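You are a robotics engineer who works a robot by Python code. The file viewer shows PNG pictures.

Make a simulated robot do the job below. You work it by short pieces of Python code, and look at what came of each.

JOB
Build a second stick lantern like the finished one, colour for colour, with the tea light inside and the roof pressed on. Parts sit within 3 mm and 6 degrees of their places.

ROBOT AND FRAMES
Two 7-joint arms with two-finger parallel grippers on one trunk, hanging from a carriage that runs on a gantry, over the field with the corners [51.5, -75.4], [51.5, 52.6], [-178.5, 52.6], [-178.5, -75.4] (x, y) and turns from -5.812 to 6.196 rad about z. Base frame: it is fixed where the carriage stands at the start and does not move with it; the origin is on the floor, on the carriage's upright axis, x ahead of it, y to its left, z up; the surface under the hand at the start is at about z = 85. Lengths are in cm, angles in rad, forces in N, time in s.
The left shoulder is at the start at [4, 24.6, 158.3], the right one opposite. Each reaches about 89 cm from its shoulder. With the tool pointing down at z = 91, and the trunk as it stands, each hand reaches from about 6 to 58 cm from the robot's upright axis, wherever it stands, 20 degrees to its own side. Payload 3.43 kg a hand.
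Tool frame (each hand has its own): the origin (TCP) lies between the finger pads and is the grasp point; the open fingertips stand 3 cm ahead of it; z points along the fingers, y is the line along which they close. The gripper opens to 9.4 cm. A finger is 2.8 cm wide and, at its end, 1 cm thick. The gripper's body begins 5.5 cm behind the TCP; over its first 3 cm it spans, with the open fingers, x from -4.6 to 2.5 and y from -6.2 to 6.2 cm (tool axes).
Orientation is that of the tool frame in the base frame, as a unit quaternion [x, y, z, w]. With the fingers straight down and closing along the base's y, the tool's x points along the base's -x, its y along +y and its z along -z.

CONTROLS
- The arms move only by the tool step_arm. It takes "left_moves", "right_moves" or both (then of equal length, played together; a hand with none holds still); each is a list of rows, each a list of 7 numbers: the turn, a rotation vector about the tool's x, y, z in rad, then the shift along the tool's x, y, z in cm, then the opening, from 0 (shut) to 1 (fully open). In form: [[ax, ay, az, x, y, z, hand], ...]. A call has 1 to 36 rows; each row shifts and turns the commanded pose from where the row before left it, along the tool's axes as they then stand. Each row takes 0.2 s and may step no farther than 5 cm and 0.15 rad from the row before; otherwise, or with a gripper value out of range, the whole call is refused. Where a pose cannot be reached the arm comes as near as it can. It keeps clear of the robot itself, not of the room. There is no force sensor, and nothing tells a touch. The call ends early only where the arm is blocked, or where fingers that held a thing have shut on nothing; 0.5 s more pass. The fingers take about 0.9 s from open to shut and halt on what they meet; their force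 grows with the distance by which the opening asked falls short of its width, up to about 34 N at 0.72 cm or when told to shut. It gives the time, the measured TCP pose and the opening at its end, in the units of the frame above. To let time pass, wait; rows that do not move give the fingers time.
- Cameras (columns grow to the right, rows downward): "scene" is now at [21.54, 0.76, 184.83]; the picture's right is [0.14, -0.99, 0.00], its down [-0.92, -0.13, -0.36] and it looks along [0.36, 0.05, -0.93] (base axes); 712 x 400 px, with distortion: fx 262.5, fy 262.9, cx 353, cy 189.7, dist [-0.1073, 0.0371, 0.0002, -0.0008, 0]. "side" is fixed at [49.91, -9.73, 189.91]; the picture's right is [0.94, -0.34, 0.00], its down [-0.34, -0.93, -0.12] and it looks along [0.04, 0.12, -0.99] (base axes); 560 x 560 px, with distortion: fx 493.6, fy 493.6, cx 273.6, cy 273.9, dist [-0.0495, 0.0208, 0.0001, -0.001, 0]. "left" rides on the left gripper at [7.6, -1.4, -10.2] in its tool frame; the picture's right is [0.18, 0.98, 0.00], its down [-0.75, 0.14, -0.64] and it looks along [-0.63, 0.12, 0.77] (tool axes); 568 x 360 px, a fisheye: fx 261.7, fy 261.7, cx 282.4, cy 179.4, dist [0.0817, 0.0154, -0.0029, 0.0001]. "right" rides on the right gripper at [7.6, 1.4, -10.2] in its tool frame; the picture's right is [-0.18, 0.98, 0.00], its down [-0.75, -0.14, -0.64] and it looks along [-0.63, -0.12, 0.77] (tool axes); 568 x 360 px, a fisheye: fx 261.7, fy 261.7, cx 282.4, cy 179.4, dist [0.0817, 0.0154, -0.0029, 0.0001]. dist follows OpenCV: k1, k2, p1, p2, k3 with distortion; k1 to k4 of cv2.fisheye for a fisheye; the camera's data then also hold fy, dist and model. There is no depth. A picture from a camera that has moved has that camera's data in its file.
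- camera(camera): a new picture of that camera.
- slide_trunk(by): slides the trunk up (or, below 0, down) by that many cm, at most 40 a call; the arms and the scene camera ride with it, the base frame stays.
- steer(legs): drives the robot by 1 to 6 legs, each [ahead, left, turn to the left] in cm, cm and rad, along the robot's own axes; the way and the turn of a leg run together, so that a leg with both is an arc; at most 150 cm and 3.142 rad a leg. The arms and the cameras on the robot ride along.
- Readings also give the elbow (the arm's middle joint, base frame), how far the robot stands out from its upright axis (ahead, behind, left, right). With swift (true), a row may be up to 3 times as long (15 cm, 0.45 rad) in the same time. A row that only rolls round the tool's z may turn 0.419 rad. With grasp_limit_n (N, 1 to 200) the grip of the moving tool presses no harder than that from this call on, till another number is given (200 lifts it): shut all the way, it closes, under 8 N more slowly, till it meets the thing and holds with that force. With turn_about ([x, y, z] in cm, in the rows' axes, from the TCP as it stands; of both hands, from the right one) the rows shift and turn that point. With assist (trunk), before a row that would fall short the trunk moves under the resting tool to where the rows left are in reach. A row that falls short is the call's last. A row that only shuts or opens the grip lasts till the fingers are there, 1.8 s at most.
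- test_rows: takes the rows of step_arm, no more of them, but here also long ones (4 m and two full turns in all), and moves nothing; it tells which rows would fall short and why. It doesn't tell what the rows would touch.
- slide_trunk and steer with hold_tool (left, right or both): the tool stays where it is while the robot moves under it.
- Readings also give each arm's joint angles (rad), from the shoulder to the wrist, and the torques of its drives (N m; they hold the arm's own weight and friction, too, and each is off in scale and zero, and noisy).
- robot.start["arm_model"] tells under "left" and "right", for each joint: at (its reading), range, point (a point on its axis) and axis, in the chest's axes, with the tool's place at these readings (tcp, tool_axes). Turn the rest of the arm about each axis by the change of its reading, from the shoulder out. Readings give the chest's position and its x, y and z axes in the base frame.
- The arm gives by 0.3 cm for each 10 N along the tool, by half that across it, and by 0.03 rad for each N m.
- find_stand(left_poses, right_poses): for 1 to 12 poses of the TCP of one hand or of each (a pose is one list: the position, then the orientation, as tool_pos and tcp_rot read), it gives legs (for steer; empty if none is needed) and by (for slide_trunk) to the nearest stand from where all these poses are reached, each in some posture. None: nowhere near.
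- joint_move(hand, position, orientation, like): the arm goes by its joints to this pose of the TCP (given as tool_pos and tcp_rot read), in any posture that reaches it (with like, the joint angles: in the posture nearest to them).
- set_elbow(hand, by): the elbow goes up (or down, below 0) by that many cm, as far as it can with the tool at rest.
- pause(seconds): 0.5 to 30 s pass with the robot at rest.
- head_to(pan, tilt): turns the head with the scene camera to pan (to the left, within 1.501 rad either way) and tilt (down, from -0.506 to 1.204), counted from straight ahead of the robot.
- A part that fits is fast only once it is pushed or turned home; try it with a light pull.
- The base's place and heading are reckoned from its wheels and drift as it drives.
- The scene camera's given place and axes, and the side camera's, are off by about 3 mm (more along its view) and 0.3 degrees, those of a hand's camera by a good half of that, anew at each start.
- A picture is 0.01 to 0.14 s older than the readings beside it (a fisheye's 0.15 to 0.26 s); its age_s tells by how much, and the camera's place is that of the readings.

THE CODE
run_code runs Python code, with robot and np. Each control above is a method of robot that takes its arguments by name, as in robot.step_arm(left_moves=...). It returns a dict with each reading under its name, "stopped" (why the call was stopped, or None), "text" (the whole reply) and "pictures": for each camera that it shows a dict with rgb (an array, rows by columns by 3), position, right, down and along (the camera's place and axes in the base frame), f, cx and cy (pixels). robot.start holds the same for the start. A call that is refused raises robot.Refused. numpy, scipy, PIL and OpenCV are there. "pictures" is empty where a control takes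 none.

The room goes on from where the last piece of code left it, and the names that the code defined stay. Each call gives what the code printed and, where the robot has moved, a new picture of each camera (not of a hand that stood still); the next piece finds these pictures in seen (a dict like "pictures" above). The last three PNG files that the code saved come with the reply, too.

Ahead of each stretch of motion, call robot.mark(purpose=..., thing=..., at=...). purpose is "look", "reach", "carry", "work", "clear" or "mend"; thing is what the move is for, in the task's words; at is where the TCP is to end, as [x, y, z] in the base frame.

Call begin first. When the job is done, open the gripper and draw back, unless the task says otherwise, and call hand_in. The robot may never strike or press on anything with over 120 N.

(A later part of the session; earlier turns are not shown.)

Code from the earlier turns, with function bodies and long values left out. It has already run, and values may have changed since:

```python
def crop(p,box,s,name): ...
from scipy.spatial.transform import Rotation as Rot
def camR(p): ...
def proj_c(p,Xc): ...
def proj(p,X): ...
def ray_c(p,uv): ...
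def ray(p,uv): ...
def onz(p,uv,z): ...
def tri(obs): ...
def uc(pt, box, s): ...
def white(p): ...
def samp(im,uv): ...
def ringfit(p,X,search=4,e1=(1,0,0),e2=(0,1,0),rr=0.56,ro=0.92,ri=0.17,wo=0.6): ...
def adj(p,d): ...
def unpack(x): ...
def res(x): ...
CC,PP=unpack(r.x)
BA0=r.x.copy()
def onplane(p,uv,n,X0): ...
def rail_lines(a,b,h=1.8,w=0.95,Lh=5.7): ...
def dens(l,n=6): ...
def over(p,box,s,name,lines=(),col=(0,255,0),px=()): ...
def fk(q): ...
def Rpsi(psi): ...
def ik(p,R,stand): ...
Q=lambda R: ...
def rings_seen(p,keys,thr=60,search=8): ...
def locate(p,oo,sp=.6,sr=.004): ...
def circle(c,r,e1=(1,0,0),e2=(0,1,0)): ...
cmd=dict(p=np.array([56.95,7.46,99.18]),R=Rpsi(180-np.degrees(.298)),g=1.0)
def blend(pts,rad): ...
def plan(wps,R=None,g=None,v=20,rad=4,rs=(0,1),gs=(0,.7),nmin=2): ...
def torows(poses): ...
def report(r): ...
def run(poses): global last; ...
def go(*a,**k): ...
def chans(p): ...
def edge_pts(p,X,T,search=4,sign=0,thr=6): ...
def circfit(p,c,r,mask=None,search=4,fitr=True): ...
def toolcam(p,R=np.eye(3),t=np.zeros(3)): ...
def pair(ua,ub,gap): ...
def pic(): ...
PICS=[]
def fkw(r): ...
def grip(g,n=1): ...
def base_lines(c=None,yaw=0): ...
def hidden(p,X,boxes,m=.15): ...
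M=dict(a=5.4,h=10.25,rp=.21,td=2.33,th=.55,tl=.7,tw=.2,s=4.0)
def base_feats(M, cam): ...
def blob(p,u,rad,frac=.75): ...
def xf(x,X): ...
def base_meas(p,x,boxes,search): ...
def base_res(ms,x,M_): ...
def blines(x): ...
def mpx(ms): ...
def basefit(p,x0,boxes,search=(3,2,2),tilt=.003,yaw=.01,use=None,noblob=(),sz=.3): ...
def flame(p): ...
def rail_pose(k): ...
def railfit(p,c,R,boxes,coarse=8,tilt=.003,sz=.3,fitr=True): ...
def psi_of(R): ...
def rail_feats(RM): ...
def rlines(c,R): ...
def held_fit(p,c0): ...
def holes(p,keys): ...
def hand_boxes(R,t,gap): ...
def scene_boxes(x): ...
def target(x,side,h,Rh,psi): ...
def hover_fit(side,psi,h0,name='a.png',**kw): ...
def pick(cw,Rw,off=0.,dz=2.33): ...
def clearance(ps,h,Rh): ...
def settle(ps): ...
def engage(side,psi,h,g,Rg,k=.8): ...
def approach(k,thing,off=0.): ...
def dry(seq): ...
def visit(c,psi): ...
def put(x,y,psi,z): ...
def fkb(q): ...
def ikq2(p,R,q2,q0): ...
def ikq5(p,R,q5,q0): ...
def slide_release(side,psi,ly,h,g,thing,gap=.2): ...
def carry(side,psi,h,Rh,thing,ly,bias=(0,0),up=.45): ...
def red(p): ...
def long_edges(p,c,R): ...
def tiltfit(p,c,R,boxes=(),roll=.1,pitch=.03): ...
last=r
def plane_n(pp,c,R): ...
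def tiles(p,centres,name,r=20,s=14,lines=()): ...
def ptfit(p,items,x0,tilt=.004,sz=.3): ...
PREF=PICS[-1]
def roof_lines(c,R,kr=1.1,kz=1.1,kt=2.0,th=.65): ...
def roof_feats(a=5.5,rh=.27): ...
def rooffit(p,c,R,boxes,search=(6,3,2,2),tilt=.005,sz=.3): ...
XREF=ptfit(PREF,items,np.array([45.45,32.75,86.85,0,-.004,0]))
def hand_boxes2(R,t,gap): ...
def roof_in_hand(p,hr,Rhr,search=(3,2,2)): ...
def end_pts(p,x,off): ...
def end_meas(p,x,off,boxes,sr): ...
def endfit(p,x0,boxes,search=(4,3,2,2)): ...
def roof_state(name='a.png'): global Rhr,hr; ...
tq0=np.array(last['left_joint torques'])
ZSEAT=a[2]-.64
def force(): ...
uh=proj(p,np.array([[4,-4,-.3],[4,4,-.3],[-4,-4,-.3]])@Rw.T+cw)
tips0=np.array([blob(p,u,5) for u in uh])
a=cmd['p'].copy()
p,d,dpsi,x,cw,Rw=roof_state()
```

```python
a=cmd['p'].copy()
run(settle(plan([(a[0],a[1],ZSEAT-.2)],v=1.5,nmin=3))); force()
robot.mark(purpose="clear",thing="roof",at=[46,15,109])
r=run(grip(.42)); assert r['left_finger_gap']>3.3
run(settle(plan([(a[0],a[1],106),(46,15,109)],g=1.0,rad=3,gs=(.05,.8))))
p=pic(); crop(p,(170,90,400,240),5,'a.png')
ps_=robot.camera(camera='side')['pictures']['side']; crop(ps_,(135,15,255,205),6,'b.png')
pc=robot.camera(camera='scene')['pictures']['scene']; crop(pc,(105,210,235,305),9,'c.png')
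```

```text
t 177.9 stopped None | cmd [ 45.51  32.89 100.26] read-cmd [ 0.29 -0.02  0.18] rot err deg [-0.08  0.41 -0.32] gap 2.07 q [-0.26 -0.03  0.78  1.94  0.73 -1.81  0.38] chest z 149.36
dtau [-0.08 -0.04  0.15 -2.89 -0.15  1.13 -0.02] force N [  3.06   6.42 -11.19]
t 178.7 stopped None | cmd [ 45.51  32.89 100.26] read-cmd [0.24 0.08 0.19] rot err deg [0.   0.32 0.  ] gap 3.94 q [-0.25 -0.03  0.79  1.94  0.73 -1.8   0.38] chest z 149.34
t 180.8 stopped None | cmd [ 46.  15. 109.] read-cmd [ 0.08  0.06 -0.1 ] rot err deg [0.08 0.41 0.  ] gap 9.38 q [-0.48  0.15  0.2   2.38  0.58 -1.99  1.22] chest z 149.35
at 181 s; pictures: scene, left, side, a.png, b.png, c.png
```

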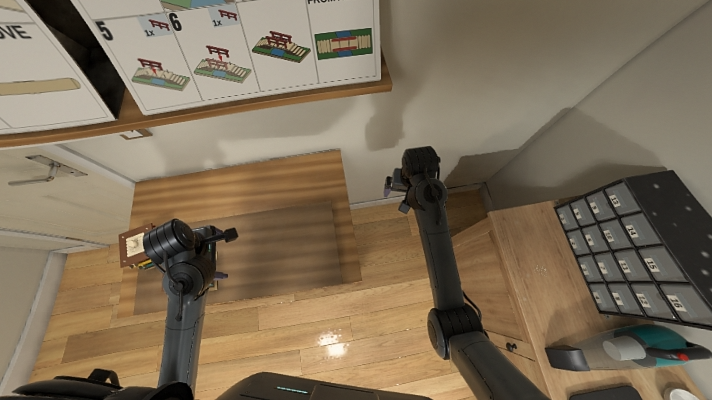

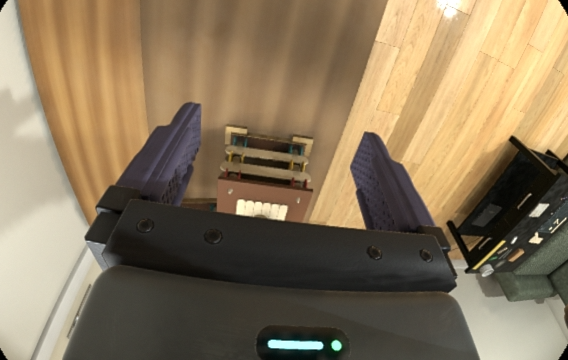

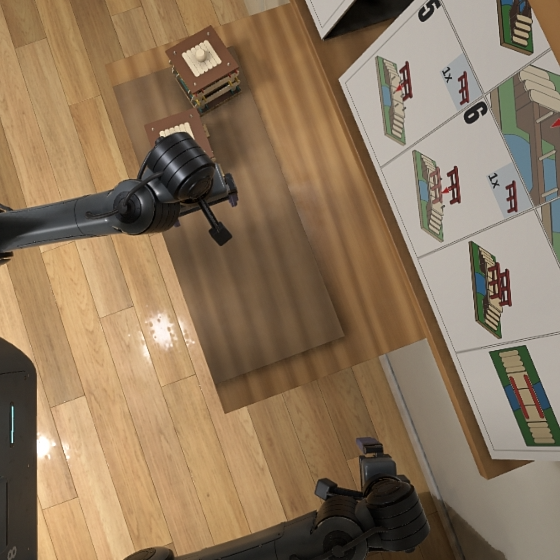

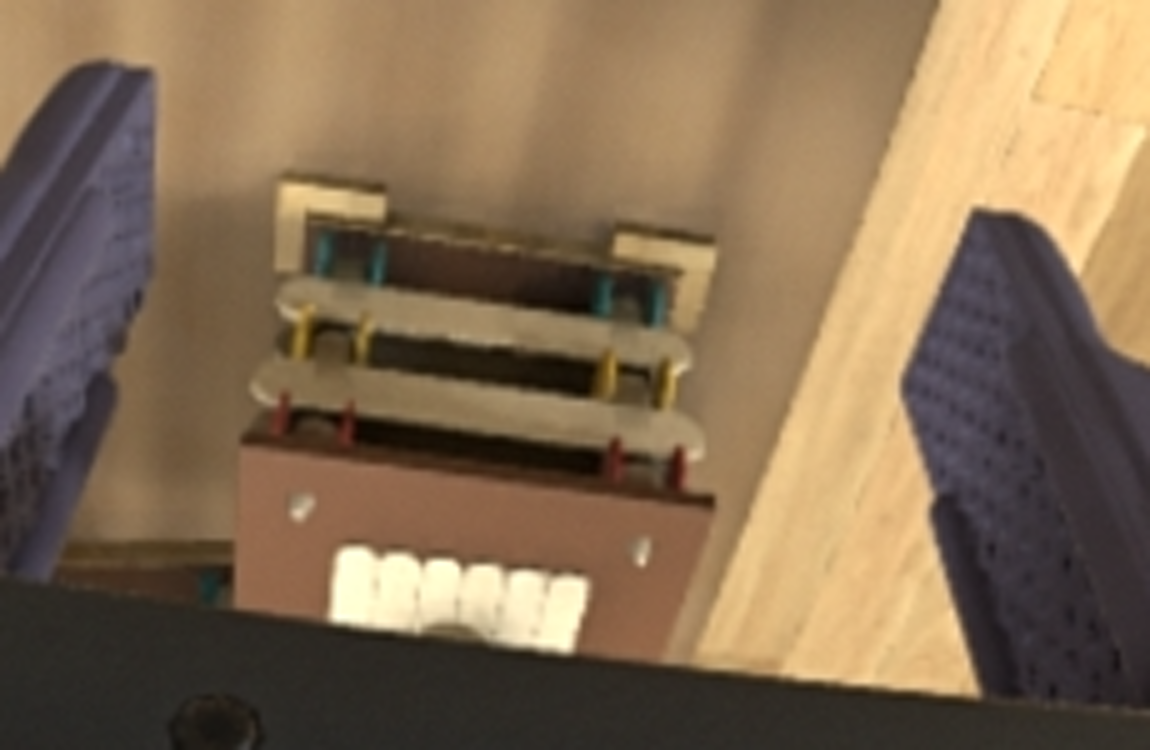

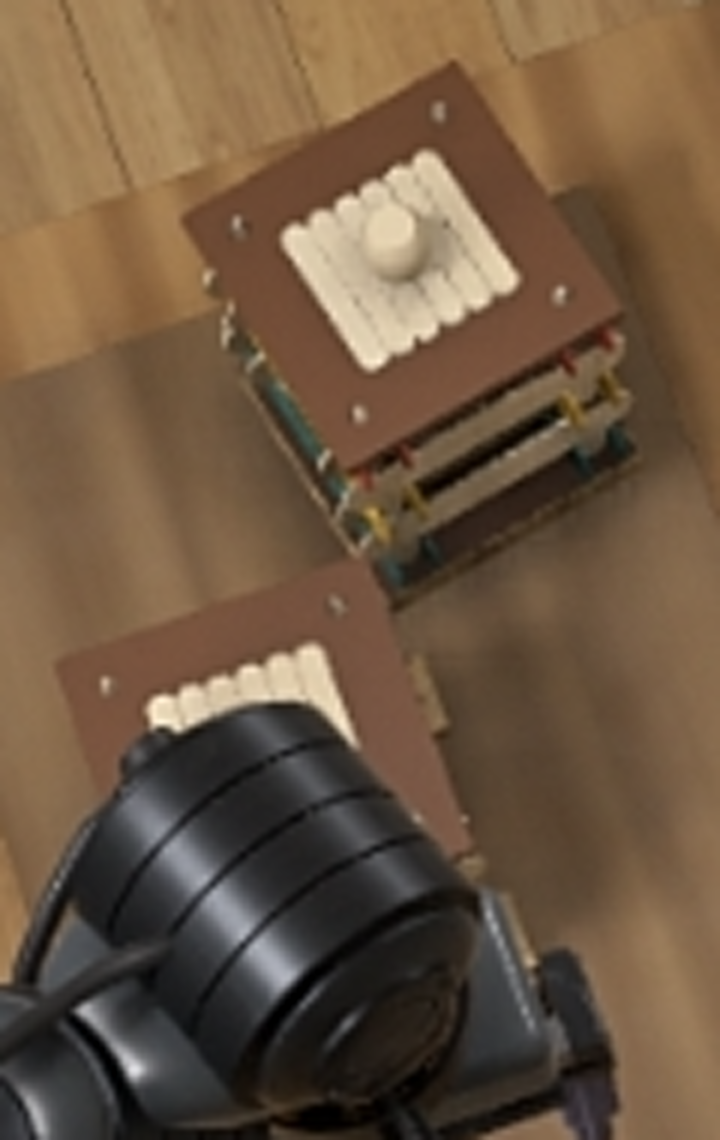

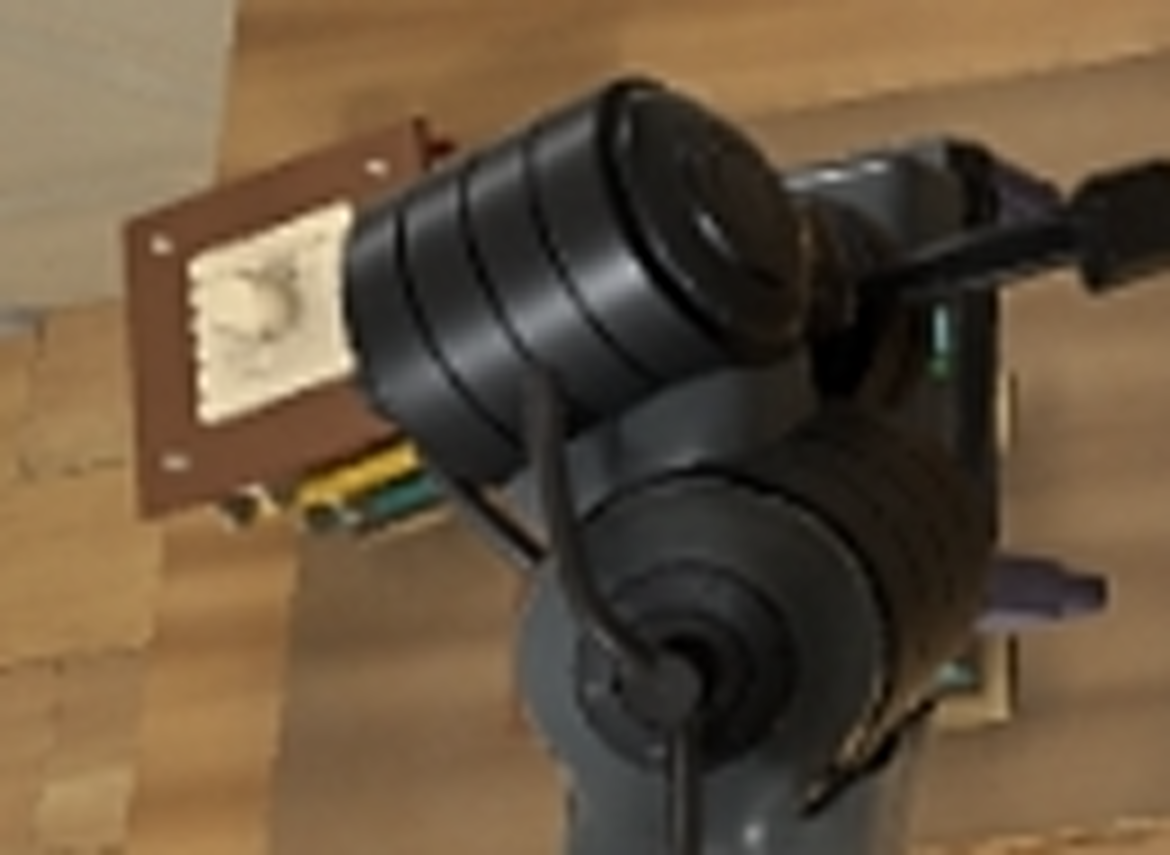

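```python
Sx=adj(ps_,BA0[:6])
print('new tips',onz(Sx,[uc(q,(135,15),6) for q in[(107,679),(336,599)]],97.3),'at start',PP['tipnl'],PP['tipfl'])
print('model now',onz(Sx,[uc(q,(135,15),6) for q in[(453,60),(624,312),(181,220)]],96.7))
cw,Rw,e=rooffit(p,np.array([45.5,32.8,96.95]),Rpsi(270),hand_boxes(cmd['R'],cmd['p'],9.4),sz=.1)
q=[q for q in PICS if abs(q['cmd']['p'][0]-41.37)<.03 and abs(q['cmd']['p'][2]-101.47)<.05][-1]
xq,_=basefit(q,np.array([45.39,32.91,86.74,0,0,-.004]),hand_boxes(q['cmd']['R'],q['cmd']['p'],1.7)+scene_boxes(np.array([45.39,32.91,86.74,0,0,0]))[:-2],noblob=(2,3,4,5,6,7),use=(0,1,4))
c,r_,m,_=circfit(q,xq[:3]+[0,0,1.7],1.9,mask=lambda a:(a<220)|(a>320)); print('tea light off centre',c[:2]-xq[:2],r_,m)
c,r_,m,_=circfit(PREF,XREF[:3]+[0,0,1.7],1.9,mask=lambda a:(a>40)&(a<190),fitr=False); print('tea light off centre, last sight',c[:2]-XREF[:2],m)
```

```text
new tips [[41.76 36.61 97.3 ]
 [49.74 36.6  97.3 ]] at start [41.76 36.57 97.23] [49.74 36.45 97.35]
model now [[59.82 54.1  96.7 ]
 [62.17 43.26 96.7 ]
 [49.2  51.71 96.7 ]]
roof [45.59 32.29 97.36] d [ 0.51 -0.09 -0.41] [0.05 0.01 0.05] a,r [ 5.36 -0.14] n [24, 24, 0, 0, 0, 7, 0, 7] med 0.11
base [45.37 32.91 86.77] [ 0.07  0.   -0.19] n 23 [0, 1] med 0.1
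tea light off centre [-0.02  0.04] 1.9164978860081996 0.19184175429452227
tea light off centre, last sight [0.03 0.12] 0.19041020625530364
at 181 s; pictures: none, as the robot has not moved
```

```python
Rb=Rot.from_rotvec(XREF[3:]).as_matrix()
bk=(onplane(PREF,[uc(q,(255,0),6) for q in[(82,22),(317,63),(793,187),(981,253)]],Rb[:,2],XREF[:3]-.2*Rb[:,2])-XREF[:3])@Rb; print(bk)
U=lambda q:uc(q,(170,90),5)
top=[((4,-4,M['h']),U((299,516)),.5),((-4,-4,M['h']),U((642,558)),.5),((5.5,-5.5,10.1),U((241,445)),.5),((-5.5,-5.5,10.1),U((714,504)),.5)]
low=[(b,U(q),.5) for b,q in zip(bk,[(277,182),(387,195),(615,231),(715,247)])]
for dz in(0,.2,.4):
    print('lantern raised by',dz); ptfit(p,[(np.array(a)+[0,0,dz],b,c) for a,b,c in top]+low,np.array([45.55,32.8,86.85,0,-.006,.003]),tilt=.003,sz=.2)
```

```text
[[ 6.31 -6.3  -0.2 ]
 [ 3.31 -6.35 -0.2 ]
 [-3.3  -6.35 -0.2 ]
 [-6.31 -6.3  -0.2 ]]
lantern raised by 0
base [45.61 32.26 86.78] [-0.09 -0.42  0.52] res [-0.08 -0.45 -0.17 -0.29 -0.59 -0.25  0.68  0.33  0.54  0.45 -0.43  0.4  -0.09 -0.13  0.22  0.16]
lantern raised by 0.2
base [45.61 32.33 86.59] [ 0.05 -0.41  0.53] res [-0.06 -0.19 -0.22 -0.04 -0.56  0.02  0.61  0.58  0.8   0.18 -0.29  0.13 -0.2  -0.44  0.   -0.17]
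lantern raised by 0.4
base [45.6 32.4 86.4] [ 0.2  -0.39  0.54] res [-0.05  0.07 -0.27  0.21 -0.53  0.28  0.54  0.82  1.06 -0.08 -0.15 -0.15 -0.31 -0.75 -0.21 -0.5 ]
at 181 s; pictures: none, as the robot has not moved
```

Request:
hand_in()

```text
Handed in.
```

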